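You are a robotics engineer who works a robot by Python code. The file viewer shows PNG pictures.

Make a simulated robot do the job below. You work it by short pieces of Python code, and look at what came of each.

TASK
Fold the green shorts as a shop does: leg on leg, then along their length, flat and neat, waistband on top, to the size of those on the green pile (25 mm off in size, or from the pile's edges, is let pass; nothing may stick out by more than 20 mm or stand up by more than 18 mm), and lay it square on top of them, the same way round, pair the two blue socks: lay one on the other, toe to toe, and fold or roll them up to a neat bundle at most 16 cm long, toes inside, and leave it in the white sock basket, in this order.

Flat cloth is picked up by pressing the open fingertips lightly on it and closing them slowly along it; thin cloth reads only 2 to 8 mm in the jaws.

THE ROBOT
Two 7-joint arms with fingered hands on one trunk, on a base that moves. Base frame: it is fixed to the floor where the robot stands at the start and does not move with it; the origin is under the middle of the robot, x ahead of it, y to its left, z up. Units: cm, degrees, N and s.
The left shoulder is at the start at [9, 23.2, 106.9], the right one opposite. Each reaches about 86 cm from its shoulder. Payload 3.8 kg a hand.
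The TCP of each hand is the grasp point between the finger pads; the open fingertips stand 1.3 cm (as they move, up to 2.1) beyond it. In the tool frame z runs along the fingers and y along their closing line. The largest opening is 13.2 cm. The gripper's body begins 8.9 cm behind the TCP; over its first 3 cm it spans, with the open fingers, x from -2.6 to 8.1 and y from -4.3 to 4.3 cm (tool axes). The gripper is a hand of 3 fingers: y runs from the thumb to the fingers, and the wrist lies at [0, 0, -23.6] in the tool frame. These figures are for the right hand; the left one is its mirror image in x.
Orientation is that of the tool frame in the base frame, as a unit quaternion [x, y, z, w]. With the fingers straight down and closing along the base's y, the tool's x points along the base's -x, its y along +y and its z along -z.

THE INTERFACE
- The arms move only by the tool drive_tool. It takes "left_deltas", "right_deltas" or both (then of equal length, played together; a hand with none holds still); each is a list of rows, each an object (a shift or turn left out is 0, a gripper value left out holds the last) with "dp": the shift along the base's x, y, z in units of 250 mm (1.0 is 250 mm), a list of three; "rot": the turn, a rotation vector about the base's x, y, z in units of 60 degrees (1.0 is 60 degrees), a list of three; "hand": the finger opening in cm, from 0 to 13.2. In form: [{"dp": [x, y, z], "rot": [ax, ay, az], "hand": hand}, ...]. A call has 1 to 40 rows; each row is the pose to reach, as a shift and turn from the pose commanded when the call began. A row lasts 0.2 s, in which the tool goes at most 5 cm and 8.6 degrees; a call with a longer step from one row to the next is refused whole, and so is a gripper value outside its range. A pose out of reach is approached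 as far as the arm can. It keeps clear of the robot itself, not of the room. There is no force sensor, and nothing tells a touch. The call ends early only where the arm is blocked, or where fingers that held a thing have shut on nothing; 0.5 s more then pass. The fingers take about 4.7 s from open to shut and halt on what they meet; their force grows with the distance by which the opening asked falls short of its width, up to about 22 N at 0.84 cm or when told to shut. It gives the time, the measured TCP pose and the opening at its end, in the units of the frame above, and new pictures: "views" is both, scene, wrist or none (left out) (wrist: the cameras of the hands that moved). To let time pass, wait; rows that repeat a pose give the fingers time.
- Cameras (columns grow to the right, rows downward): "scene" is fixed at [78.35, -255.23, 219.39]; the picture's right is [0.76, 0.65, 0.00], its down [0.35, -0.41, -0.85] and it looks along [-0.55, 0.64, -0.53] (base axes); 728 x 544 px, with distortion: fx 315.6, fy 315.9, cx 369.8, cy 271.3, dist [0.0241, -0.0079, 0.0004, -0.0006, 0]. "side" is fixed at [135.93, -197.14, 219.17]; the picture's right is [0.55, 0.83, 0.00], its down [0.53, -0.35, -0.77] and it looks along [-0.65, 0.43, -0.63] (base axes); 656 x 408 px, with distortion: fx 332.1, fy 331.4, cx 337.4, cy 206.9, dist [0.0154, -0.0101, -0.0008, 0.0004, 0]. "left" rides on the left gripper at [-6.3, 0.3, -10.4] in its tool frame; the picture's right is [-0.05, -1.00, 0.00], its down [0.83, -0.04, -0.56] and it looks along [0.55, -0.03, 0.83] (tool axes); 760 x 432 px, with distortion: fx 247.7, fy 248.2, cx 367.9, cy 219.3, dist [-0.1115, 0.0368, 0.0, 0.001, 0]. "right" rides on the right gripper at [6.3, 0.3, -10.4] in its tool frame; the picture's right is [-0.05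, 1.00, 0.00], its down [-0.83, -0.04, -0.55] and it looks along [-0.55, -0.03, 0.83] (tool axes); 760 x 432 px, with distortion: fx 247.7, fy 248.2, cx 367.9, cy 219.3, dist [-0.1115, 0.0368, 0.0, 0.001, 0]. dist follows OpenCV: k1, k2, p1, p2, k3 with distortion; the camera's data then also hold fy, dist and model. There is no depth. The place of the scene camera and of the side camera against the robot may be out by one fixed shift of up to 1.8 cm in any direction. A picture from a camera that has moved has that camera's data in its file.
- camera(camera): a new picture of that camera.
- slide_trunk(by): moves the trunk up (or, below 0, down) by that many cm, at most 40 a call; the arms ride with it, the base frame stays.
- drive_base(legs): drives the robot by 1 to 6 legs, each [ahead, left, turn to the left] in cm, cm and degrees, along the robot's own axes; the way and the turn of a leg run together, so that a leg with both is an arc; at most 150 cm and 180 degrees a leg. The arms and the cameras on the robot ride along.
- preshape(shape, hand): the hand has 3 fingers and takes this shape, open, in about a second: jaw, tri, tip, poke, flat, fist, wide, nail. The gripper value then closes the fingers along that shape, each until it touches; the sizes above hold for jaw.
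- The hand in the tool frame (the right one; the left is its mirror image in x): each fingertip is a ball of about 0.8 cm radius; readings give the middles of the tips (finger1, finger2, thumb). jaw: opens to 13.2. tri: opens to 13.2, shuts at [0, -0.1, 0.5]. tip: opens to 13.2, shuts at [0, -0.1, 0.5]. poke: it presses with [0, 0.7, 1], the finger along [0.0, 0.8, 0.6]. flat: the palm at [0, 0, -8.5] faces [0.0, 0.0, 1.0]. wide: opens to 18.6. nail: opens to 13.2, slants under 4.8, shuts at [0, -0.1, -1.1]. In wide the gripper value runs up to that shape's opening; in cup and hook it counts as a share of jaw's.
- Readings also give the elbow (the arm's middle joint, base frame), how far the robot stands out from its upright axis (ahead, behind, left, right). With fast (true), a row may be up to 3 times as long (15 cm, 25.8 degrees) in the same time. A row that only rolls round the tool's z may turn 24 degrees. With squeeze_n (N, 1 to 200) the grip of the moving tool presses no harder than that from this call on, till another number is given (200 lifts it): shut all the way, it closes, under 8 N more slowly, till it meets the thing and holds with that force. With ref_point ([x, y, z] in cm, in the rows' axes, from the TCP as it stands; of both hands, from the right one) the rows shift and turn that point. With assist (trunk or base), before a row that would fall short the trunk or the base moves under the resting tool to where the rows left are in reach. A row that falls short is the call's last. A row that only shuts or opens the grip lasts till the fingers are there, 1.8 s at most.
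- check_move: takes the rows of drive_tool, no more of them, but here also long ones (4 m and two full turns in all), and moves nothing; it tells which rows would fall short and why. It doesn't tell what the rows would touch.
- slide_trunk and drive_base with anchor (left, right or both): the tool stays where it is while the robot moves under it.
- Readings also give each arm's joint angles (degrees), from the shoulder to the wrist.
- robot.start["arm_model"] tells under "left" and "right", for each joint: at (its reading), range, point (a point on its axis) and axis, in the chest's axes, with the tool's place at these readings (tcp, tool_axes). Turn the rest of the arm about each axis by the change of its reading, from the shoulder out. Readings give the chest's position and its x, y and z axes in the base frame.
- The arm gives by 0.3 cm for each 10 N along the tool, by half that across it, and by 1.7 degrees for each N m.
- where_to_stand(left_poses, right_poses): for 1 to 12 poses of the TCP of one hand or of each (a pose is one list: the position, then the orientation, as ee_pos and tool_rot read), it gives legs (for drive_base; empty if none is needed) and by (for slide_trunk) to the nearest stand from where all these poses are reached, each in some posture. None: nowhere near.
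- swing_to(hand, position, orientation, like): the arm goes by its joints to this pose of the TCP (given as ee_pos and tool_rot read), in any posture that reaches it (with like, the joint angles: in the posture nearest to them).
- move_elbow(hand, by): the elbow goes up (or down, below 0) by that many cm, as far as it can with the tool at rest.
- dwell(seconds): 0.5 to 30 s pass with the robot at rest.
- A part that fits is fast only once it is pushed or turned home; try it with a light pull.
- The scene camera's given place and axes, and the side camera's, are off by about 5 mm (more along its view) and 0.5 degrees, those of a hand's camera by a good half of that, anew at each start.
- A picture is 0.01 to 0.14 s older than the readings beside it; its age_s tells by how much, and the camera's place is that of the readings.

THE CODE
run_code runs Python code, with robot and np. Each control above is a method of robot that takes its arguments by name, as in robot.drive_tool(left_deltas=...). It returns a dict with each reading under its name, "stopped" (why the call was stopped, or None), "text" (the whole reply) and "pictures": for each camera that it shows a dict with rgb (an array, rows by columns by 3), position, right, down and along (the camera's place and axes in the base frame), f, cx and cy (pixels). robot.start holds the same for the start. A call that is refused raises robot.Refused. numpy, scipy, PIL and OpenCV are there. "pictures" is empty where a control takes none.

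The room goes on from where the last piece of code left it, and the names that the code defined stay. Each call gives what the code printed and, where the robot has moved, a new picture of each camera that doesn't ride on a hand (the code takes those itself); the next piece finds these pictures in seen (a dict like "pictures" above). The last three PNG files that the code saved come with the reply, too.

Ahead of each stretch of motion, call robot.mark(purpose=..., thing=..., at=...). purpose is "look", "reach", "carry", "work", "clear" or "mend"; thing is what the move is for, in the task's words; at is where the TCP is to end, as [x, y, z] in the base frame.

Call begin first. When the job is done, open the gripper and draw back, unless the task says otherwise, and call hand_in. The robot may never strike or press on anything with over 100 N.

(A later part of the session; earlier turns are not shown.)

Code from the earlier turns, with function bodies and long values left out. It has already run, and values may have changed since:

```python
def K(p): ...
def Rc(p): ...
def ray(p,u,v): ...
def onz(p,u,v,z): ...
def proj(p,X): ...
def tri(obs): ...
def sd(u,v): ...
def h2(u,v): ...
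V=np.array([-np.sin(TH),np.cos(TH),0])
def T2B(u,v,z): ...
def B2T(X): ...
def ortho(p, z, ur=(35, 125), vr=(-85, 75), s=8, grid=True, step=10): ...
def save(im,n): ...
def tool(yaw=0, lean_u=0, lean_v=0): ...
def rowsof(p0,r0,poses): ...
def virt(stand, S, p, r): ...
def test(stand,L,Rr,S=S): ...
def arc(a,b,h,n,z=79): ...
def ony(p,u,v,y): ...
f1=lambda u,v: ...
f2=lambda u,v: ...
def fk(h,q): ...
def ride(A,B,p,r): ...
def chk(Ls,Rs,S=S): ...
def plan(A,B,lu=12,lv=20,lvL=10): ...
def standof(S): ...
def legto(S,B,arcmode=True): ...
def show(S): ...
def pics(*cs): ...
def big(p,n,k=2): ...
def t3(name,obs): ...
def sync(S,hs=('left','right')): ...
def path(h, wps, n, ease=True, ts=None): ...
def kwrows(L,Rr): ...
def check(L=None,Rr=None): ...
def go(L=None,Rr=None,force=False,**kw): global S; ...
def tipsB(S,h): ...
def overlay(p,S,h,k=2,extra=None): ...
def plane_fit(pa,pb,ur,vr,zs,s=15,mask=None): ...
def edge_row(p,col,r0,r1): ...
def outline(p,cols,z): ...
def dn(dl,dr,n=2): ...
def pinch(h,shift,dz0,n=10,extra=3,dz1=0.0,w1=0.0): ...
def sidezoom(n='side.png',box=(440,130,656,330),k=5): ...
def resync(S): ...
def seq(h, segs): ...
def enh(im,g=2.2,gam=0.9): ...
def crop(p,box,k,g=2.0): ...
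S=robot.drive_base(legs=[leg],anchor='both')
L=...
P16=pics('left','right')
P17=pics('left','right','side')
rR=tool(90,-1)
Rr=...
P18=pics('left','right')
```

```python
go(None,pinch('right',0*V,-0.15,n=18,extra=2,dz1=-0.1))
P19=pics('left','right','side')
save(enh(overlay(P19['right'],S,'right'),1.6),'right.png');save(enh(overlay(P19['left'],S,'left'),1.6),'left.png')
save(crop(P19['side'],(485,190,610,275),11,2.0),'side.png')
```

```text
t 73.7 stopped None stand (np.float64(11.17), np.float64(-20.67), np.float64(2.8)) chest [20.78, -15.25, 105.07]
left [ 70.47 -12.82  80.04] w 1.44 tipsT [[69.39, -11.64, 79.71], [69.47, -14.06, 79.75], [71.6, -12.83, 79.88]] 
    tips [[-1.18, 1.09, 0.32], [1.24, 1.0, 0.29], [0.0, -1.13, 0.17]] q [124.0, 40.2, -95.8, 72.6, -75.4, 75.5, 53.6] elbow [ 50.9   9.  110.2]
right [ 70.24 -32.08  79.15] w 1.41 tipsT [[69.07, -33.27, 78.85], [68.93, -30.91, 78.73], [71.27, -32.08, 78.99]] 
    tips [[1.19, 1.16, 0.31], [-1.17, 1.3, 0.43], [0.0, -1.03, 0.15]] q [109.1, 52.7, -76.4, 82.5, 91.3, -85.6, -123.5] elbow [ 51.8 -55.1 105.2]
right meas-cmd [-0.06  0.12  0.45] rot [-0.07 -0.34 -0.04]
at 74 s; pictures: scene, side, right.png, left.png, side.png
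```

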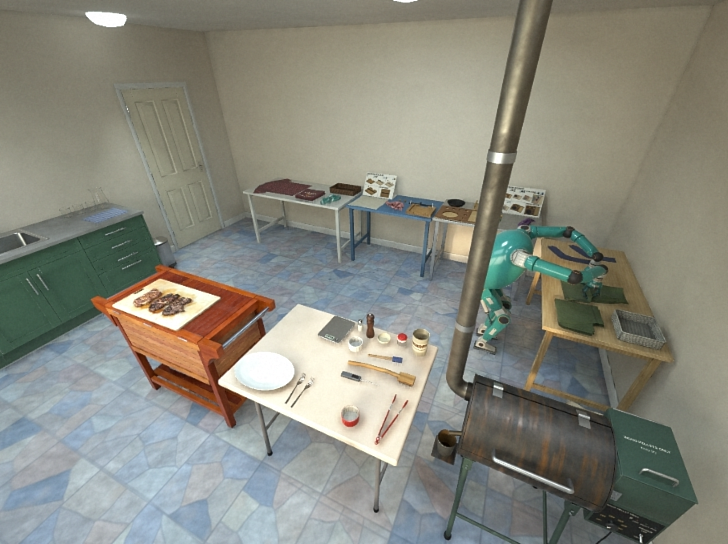

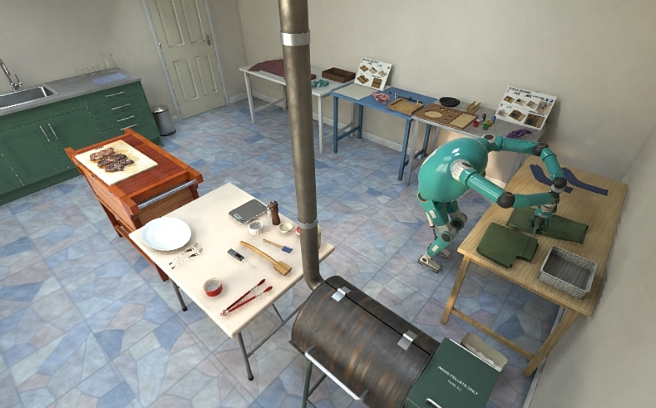

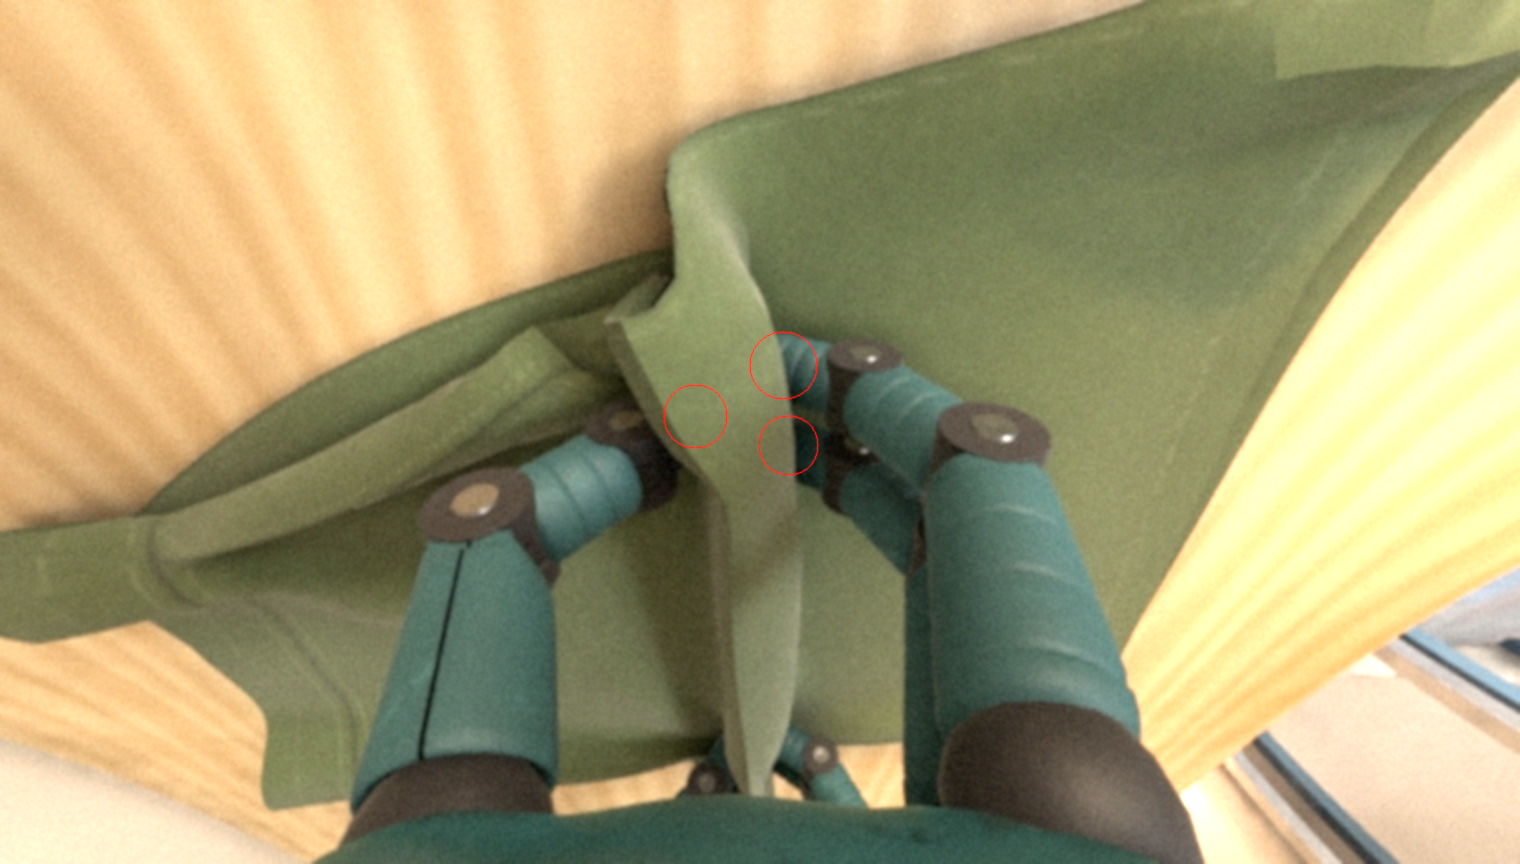

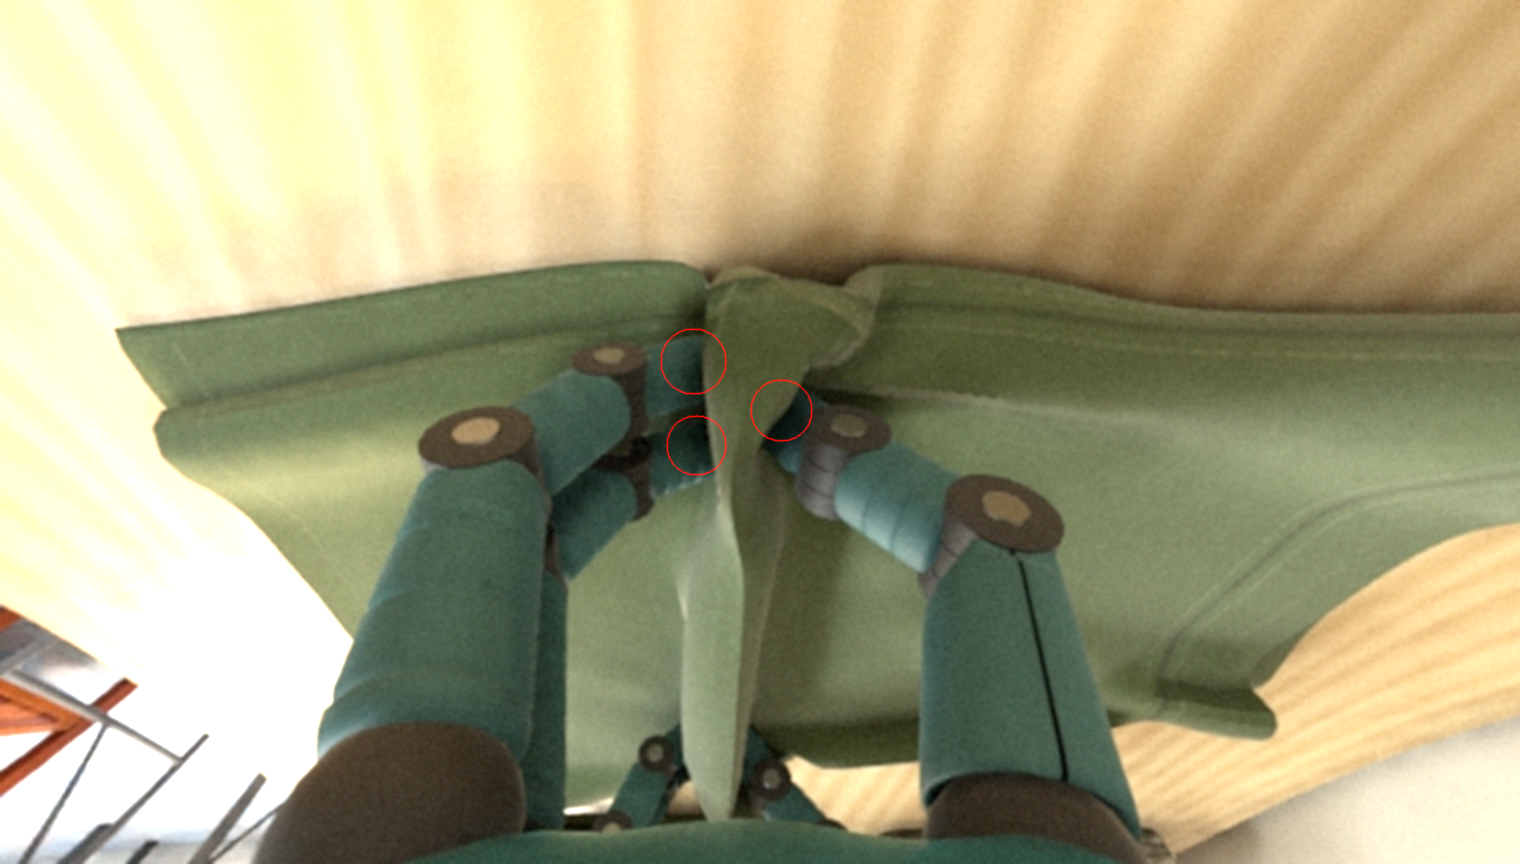

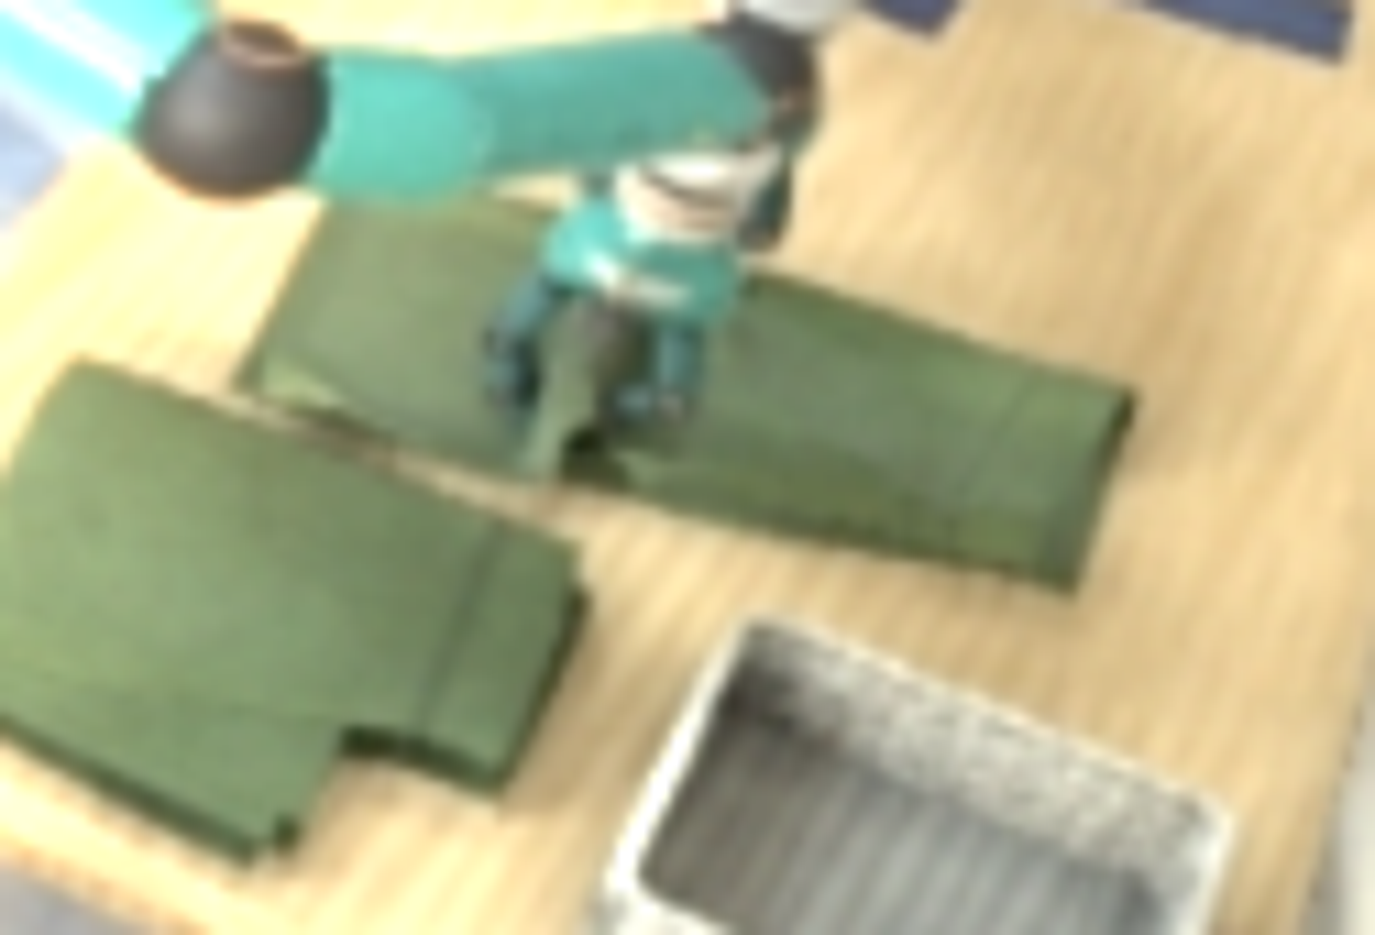

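```python
robot.mark(purpose='carry',thing='green shorts',at=T2B(52,-69,85).tolist())
L=path('left',[(T2B(70.5,-12.75,88),tool(90,3),None),(T2B(71.5,-12.7,110.5),tool(90,25),None)],16)
Rr=path('right',[(T2B(70.3,-32.15,87.2),tool(90,3),None),(T2B(71.3,-32.2,109.2),tool(90,25),None)],16)
go(L,Rr)
P20=pics('left','right','side','scene')
save(enh(overlay(P20['right'],S,'right'),1.5),'right.png');save(enh(overlay(P20['left'],S,'left'),1.5),'left.png')
save(np.hstack([crop(P20['side'],(485,160,610,275),7,2.0),crop(P20['scene'],(540,230,650,345),7,2.0)]),'side.png')
```

```text
t 77.4 stopped None stand (np.float64(11.17), np.float64(-20.67), np.float64(2.8)) chest [20.9, -15.22, 105.0]
left [ 71.51 -12.63 110.53] w 1.1 tipsT [[70.71, -11.44, 109.86], [70.72, -13.87, 109.84], [72.61, -12.63, 110.85]] 
    tips [[-1.19, 1.01, 0.27], [1.24, 1.0, 0.29], [0.0, -1.13, 0.17]] q [150.8, 50.2, -88.0, 78.8, -78.9, 87.7, 57.9] elbow [ 44.7  11.  124.8]
right [ 71.27 -32.09 109.19] w 1.18 tipsT [[70.46, -33.3, 108.58], [70.47, -30.93, 108.41], [72.27, -32.09, 109.48]] 
    tips [[1.21, 0.99, 0.22], [-1.16, 1.05, 0.38], [0.0, -1.03, 0.15]] q [135.9, 61.4, -68.0, 89.7, 90.1, -99.5, -119.0] elbow [ 48.2 -56.4 119.2]
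left meas-cmd [0.01 0.07 0.03] rot [ 0.07  0.07 -0.05]
right meas-cmd [-0.03  0.11 -0.01] rot [0.01 0.34 0.01]
at 78 s; pictures: scene, side, right.png, left.png, side.png
```

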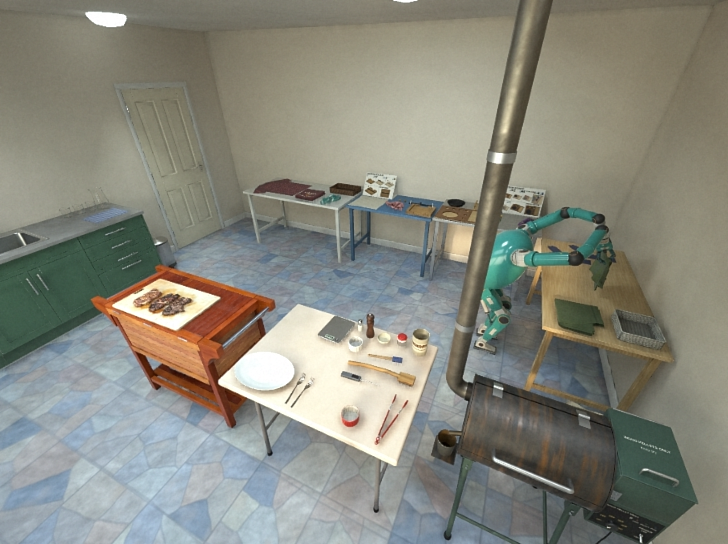

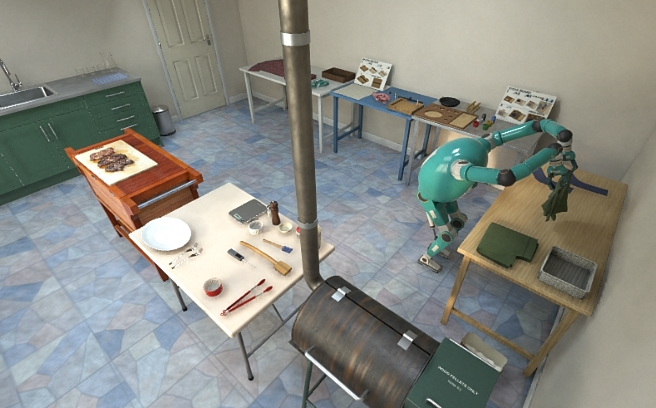

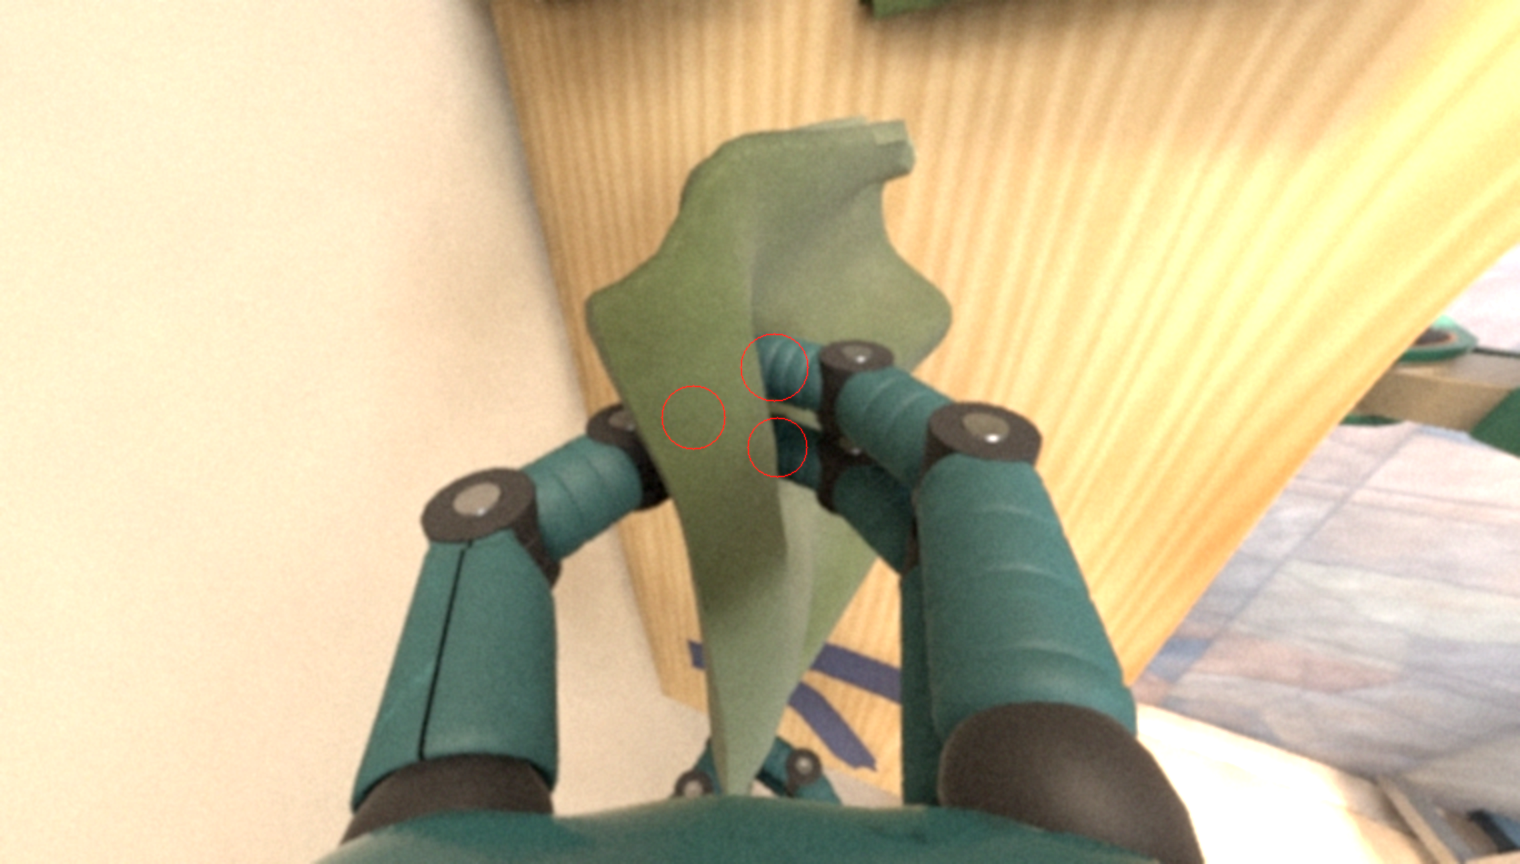

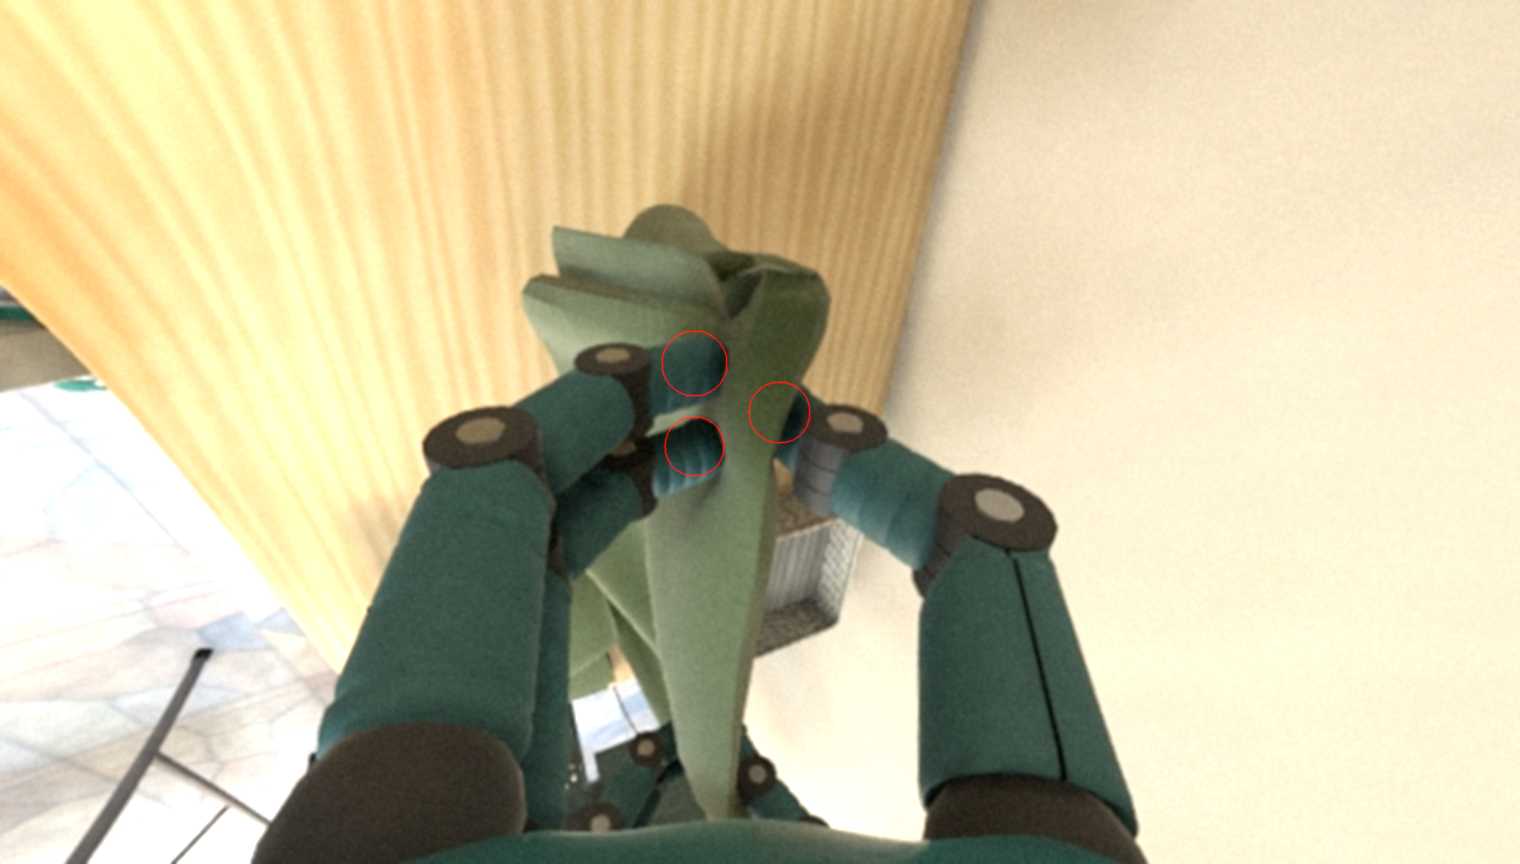

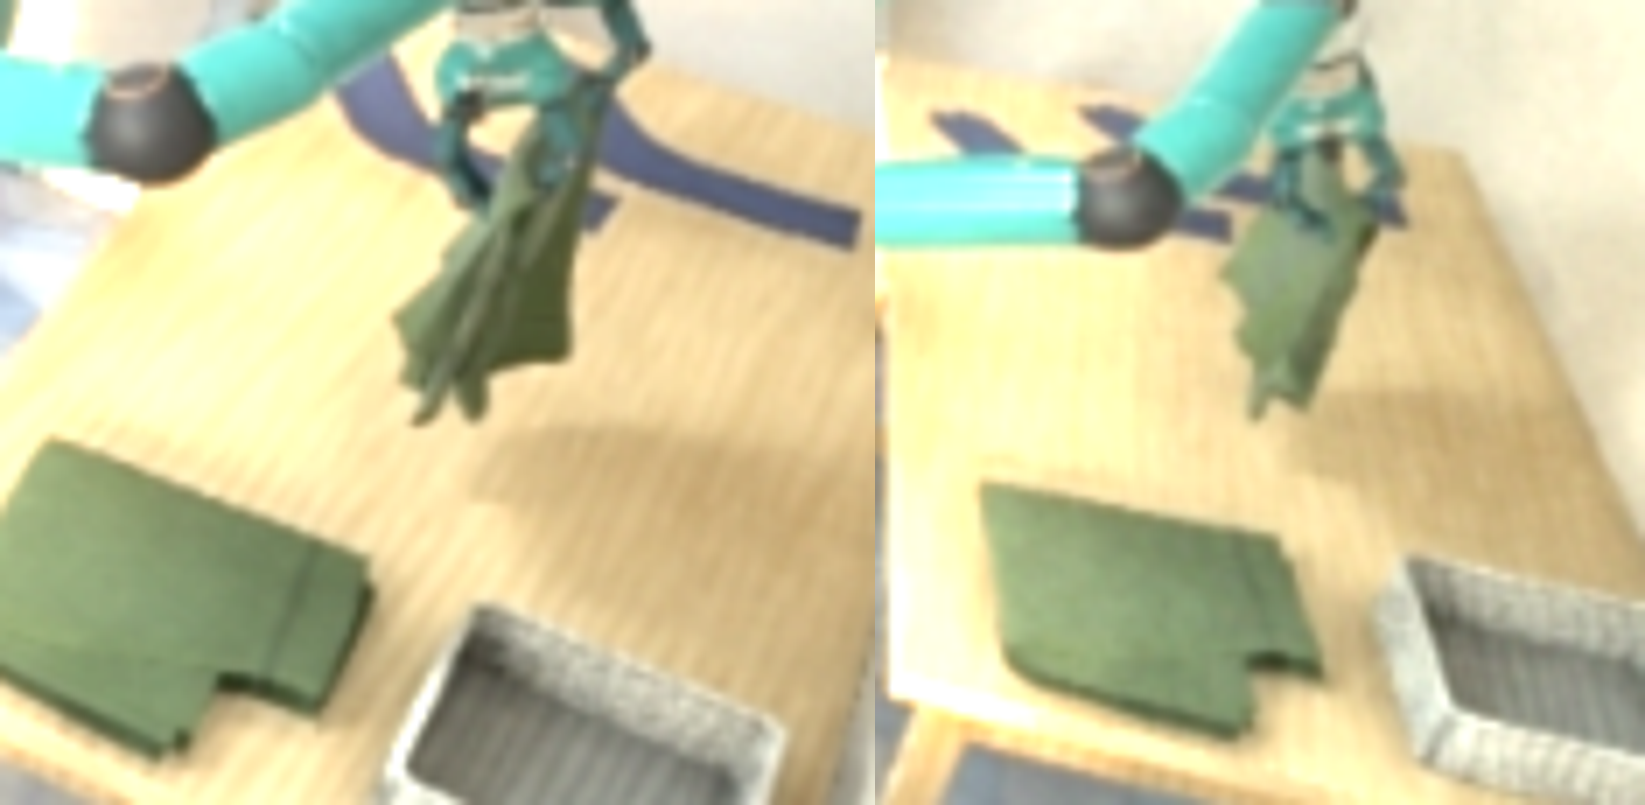

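```python
C=(8.5,-57,3.5)
leg=legto(S,C);print(leg)
S=robot.drive_base(legs=[leg]);show(S);resync(S)
P21=pics('left','right','side','scene')
save(enh(overlay(P21['right'],S,'right'),1.5),'right.png');save(enh(overlay(P21['left'],S,'left'),1.5),'left.png')
save(np.hstack([crop(P21['side'],(460,180,585,295),7,2.0),crop(P21['scene'],(540,245,650,360),7,2.0)]),'side.png')
```

```text
[-4.658111014666428, -36.12388108173448, 0.6999999999999993]
t 83.7 stopped None stand (np.float64(7.79), np.float64(-57.51), np.float64(3.7)) chest [28.36, -51.27, 104.99]
left [ 68.4  -48.32 110.49] w 1.1 tipsT [[67.58, -47.14, 109.82], [67.64, -49.57, 109.8], [69.49, -48.3, 110.81]] 
    tips [[-1.19, 1.01, 0.27], [1.24, 1.0, 0.29], [0.0, -1.13, 0.17]] q [150.8, 50.2, -88.0, 78.8, -78.9, 87.7, 57.9] elbow [ 41.2 -25.2 124.8]
right [ 68.5  -67.87 109.17] w 1.18 tipsT [[67.72, -69.1, 108.55], [67.69, -66.73, 108.38], [69.56, -67.92, 109.43]] 
    tips [[1.21, 0.99, 0.22], [-1.16, 1.05, 0.38], [0.06, -1.07, 0.21]] q [135.8, 61.7, -67.8, 90.2, 89.8, -99.2, -118.7] elbow [ 45.8 -92.7 119.1]
at 84 s; pictures: scene, side, right.png, left.png, side.png
```

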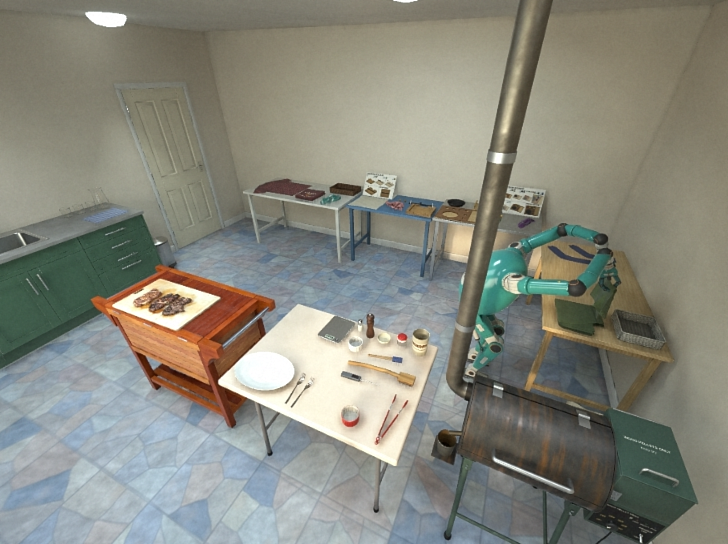

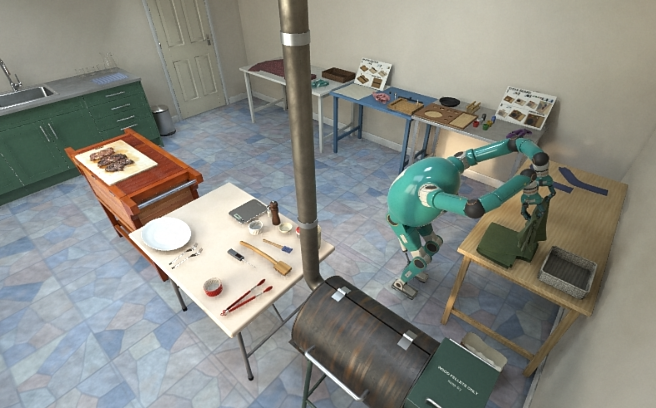

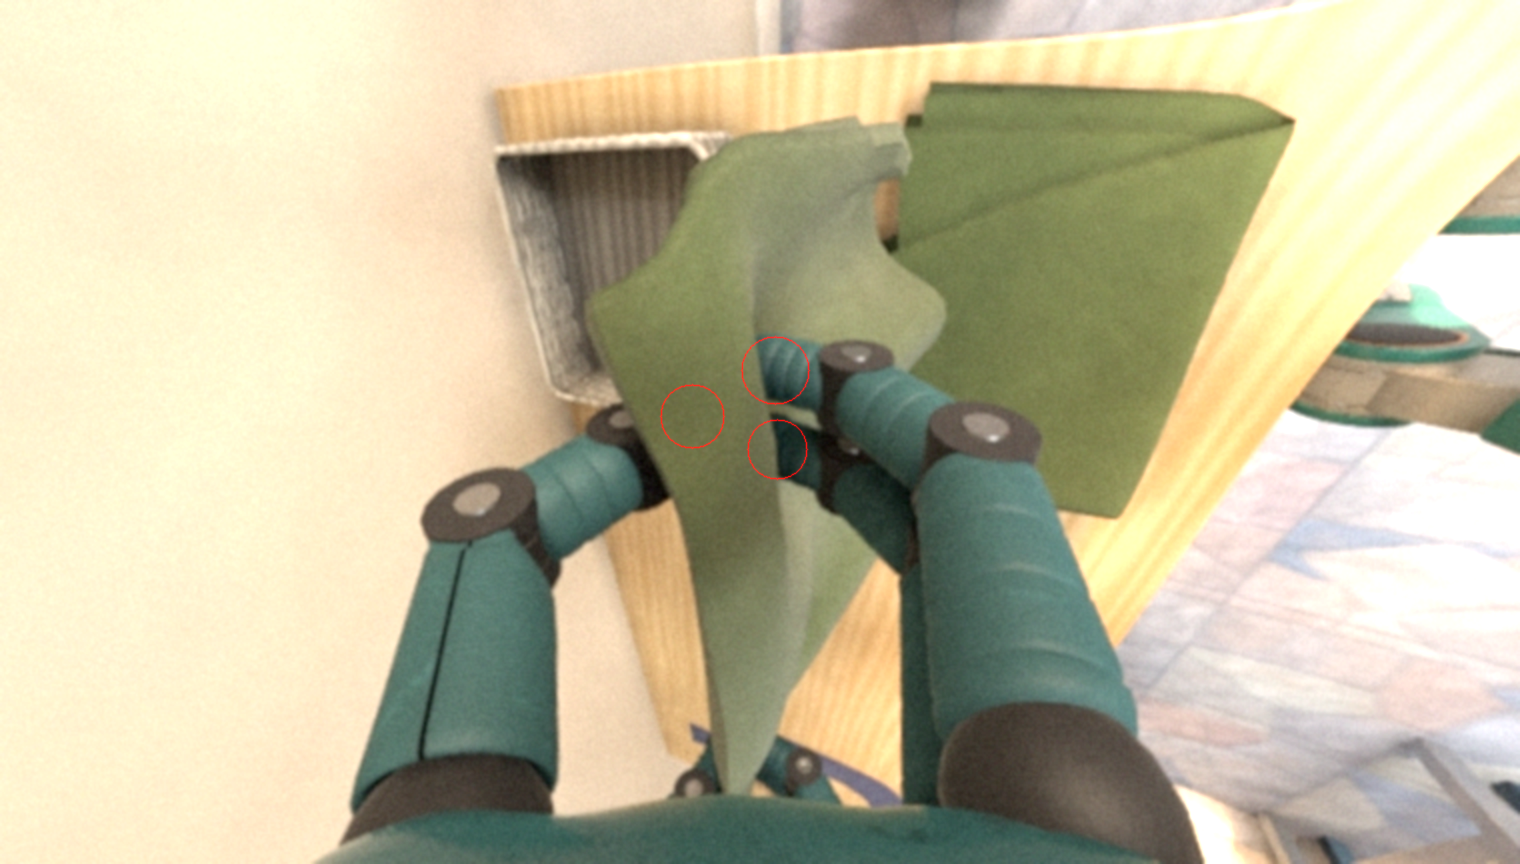

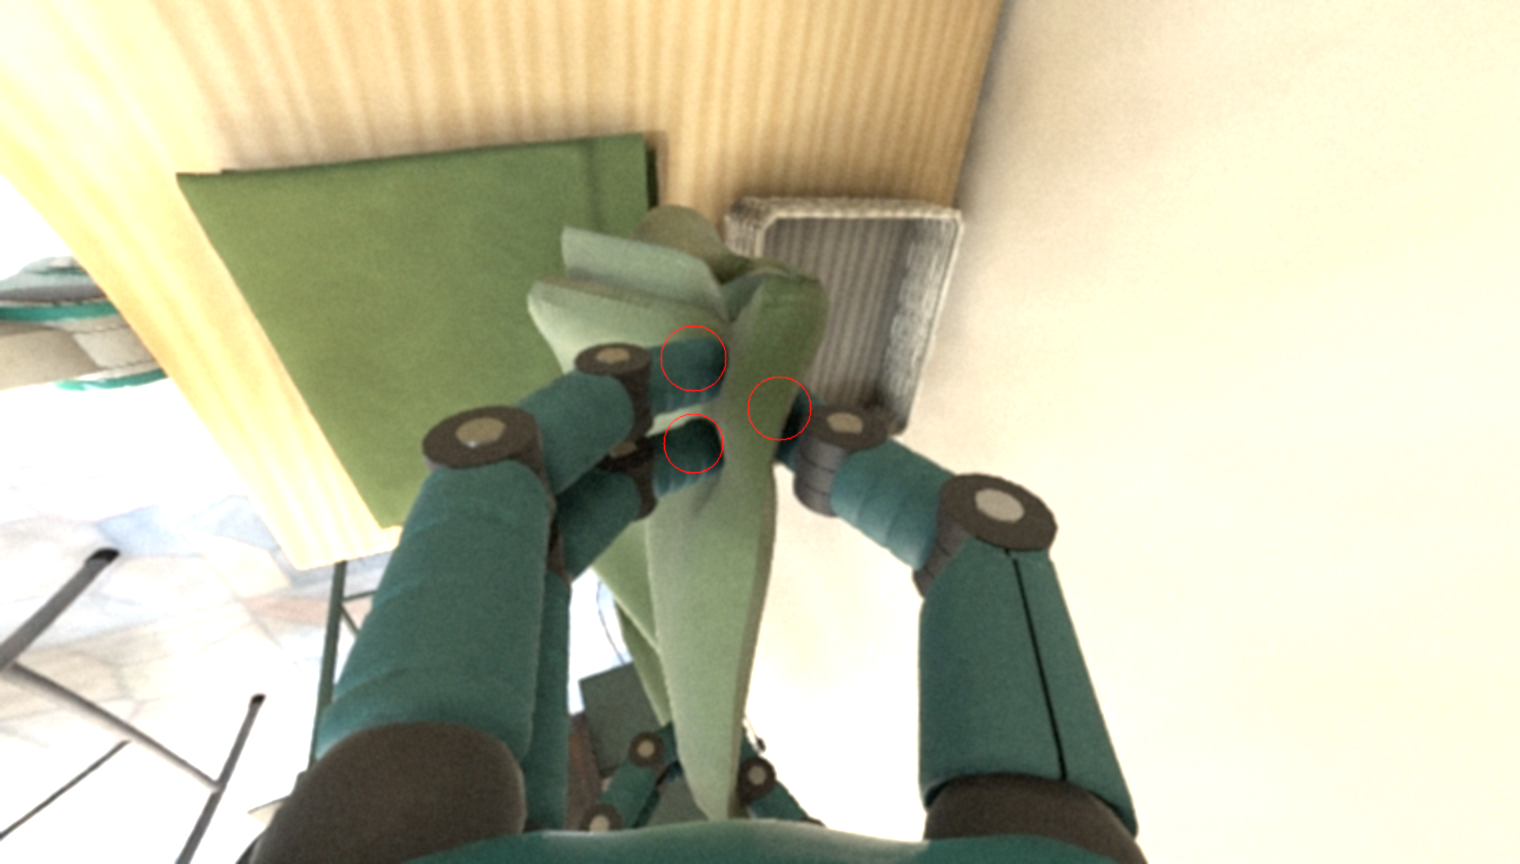

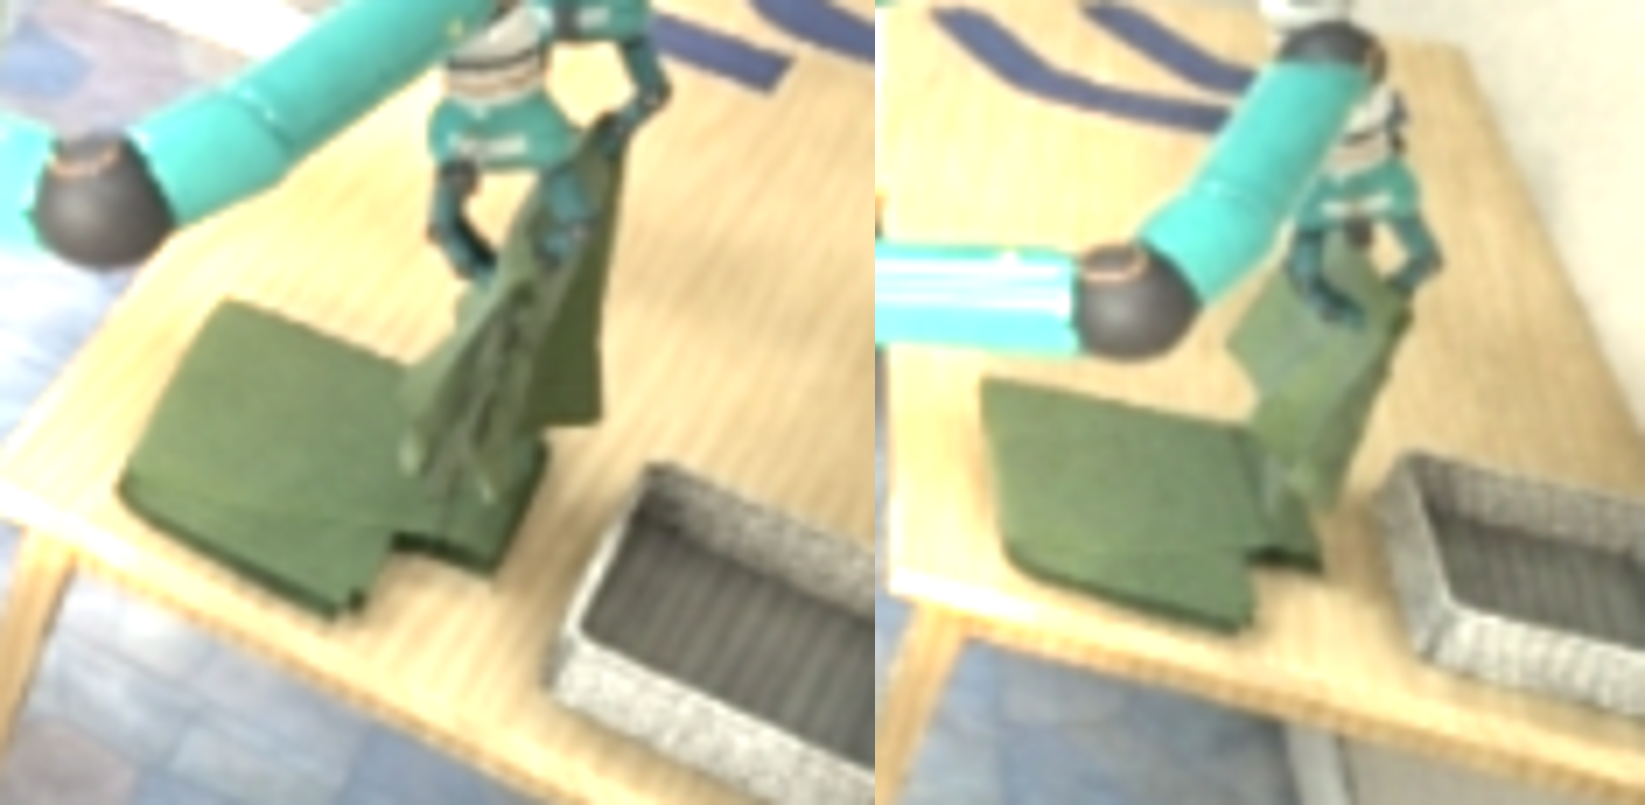

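```python
L21,R21=P21['left'],P21['right']
t3('pile near left',[(L21,177,174),(R21,1118,518)])
t3('pile near right',[(L21,381,527),(R21,1295,121)])
t3('table corner far right',[(R21,497,89),(P21['side'],*[2*a+.5 for a in sd(902,1102)])])
for nm,p,uv,z in [('near left',L21,(177,174),81),('far left',L21,(644,133),81),('low near left',L21,(221,170),79.6),('low far left',L21,(655,148),79.6),('near right',L21,(381,527),81),
  ('near right',R21,(1295,121),80.3),('near left',R21,(1118,518),80.3),('hem corner',R21,(932,82),79.6),('hem low',R21,(907,114),78.3),('crotch-level corner',R21,(1240,95),79.6),
  ('basket rim near left',L21,(757,210),88),('basket bottom near left',L21,(725,215),78.3),('basket rim far left',L21,(962,212),88),('rim far right',R21,(497,150),87.3),('rim near right',R21,(700,140),87.3)]:
    print(nm,B2T(onz(p,*h2(*uv),z)).round(1))
for nm,p,uv,zs in [('waist fold bottom',L21,(675,210),(85,87,89)),('low inseam',L21,(563,228),(92,94,96)),('up inseam',L21,(532,285),(92,94,96)),('hem out',R21,(905,125),(91,93,95)),('hem out2',R21,(858,118),(91,93,95)),('hem bulge',R21,(945,315),(91,93,95))]:
    print(nm,[B2T(onz(p,*h2(*uv),z)).round(1).tolist() for z in zs])
sz=lambda u,v:(460+(u+.5)/7-.5,180+(v+.5)/7-.5)
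X,r=tri([(L21,*h2(675,210)),(P21['side'],*sz(600,420))]);print('waist fold bottom',B2T(X).round(1),r)
X,r=tri([(R21,*h2(905,130)),(P21['side'],*sz(412,470))]);print('hem out',B2T(X).round(1),r)
X,r=tri([(L21,*h2(177,174)),(P21['side'],*sz(223,298))]);print('pile nl',B2T(X).round(1),r)
save(np.hstack([enh(ortho(L21,81,(42,108),(-82,-38),16,step=5),1.5),enh(ortho(R21,80.3,(42,108),(-82,-38),16,step=5),1.5)]),'o1.png')
```

```text
pile near left [ 47.92 -45.94  79.71] [0.25, 0.25]
pile near right [ 49.86 -73.5   79.93] [0.13, 0.13]
table corner far right [108.86 -78.05  77.12] [0.02, 0.02]
near left [ 48.2 -45.8  81. ]
far left [ 74.6 -43.   81. ]
low near left [ 49.5 -45.6  79.6]
low far left [ 75.8 -44.   79.6]
near right [ 50.1 -72.7  81. ]
near right [ 50.1 -73.5  80.3]
near left [ 48.4 -46.4  80.3]
hem corner [ 68.3 -76.   79.6]
hem low [ 69.9 -74.2  78.3]
crotch-level corner [ 52.5 -74.8  79.6]
basket rim near left [ 80.4 -47.2  88. ]
basket bottom near left [ 82.5 -49.2  78.3]
basket rim far left [100.1 -47.   88. ]
rim far right [ 99.3 -73.1  87.3]
rim near right [ 81.  -73.1  87.3]
waist fold bottom [[75.6, -47.7, 85.0], [74.9, -47.4, 87.0], [74.2, -47.1, 89.0]]
low inseam [[67.1, -47.4, 92.0], [66.8, -47.0, 94.0], [66.6, -46.6, 96.0]]
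up inseam [[65.2, -50.2, 92.0], [65.1, -49.6, 94.0], [65.0, -49.1, 96.0]]
hem out [[68.0, -73.8, 91.0], [67.7, -73.8, 93.0], [67.4, -73.9, 95.0]]
hem out2 [[70.3, -74.1, 91.0], [69.8, -74.1, 93.0], [69.3, -74.1, 95.0]]
hem bulge [[64.8, -64.8, 91.0], [64.7, -65.5, 93.0], [64.6, -66.2, 95.0]]
waist fold bottom [ 77.2 -47.6  84. ] [1.23, 1.23]
hem out [ 68.4 -73.5  92.8] [0.64, 0.64]
pile nl [ 48.2 -46.   79.8] [0.47, 0.47]
at 84 s; pictures: o1.png
```

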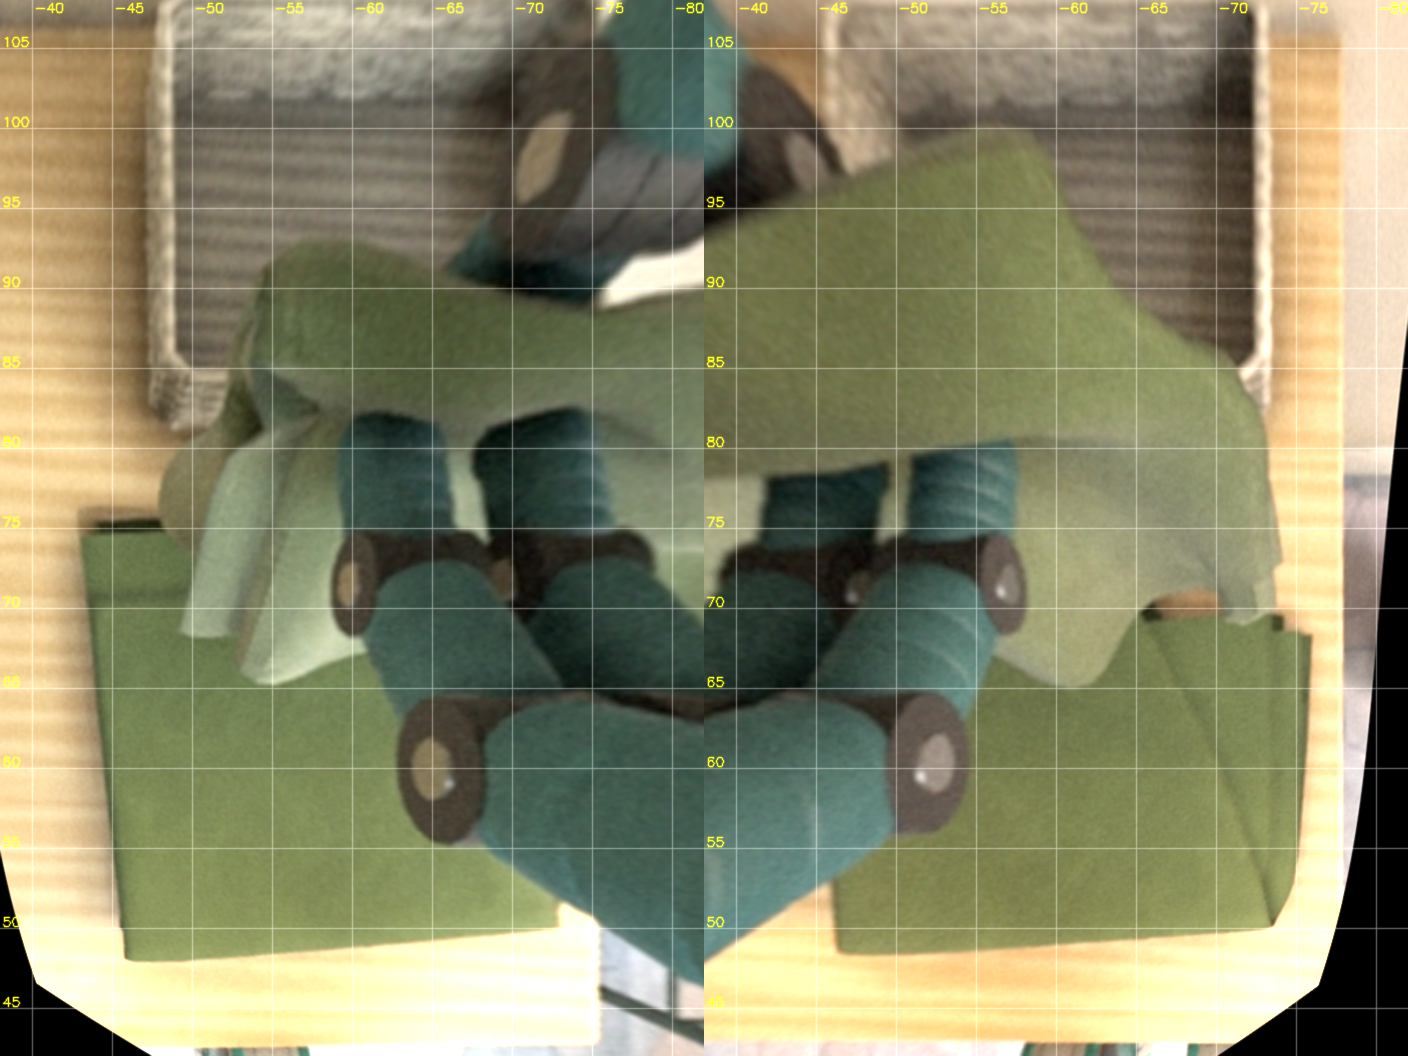

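```python
rD=tool(93.5,30)
def both(wl,n,ease=True,ts=None,du=0.7,dv=-19.45,dz=-0.8):
    L=path('left',[(T2B(u,v,z),r,None) for u,v,z,r in wl],n,ease,ts)
    Rr=path('right',[(T2B(u+du,v+dv,z+dz),r,None) for u,v,z,r in wl],n,ease,ts)
    return L,Rr
L,Rr=both([(72.8,-48.4,107,rD),(73,-48.4,102.5,rD),(71.3,-48.5,98.6,rD)],14)
go(L,Rr)
def look(name,k=1.5,sb=(460,180,585,295),cb=(540,245,650,360)):
    Q=pics('left','right','side','scene')
    save(enh(overlay(Q['right'],S,'right'),k),'right.png');save(enh(overlay(Q['left'],S,'left'),k),'left.png')
    save(np.hstack([crop(Q['side'],sb,7,2.0),crop(Q['scene'],cb,7,2.0)]),'side.png')
    return Q
P22=look('a')
```

```text
t 88.2 stopped None stand (np.float64(7.79), np.float64(-57.54), np.float64(3.7)) chest [28.38, -51.35, 105.0]
left [ 71.26 -48.56  98.59] w 1.06 tipsT [[70.56, -47.39, 97.77], [70.61, -49.86, 97.87], [72.4, -48.48, 98.88]] 
    tips [[-1.23, 0.95, 0.36], [1.24, 1.0, 0.29], [-0.02, -1.13, 0.32]] q [140.3, 51.6, -92.3, 90.9, -92.7, 73.5, 71.3] elbow [ 43.5 -23.3 119.9]
right [ 71.98 -68.05  97.78] w 1.18 tipsT [[71.3, -69.32, 97.13], [71.21, -66.95, 96.89], [72.97, -68.0, 98.19]] 
    tips [[1.21, 0.99, 0.22], [-1.16, 1.05, 0.38], [0.01, -1.06, 0.14]] q [123.9, 63.1, -72.4, 99.2, 76.9, -85.9, -115.3] elbow [ 47.  -94.5 113.8]
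left meas-cmd [-0.04 -0.06 -0.01] rot [ 0.2   0.04 -0.02]
right meas-cmd [-0.02 -0.1  -0.02] rot [ 0.11 -0.03 -0.05]
at 89 s; pictures: scene, side, right.png, left.png, side.png
```

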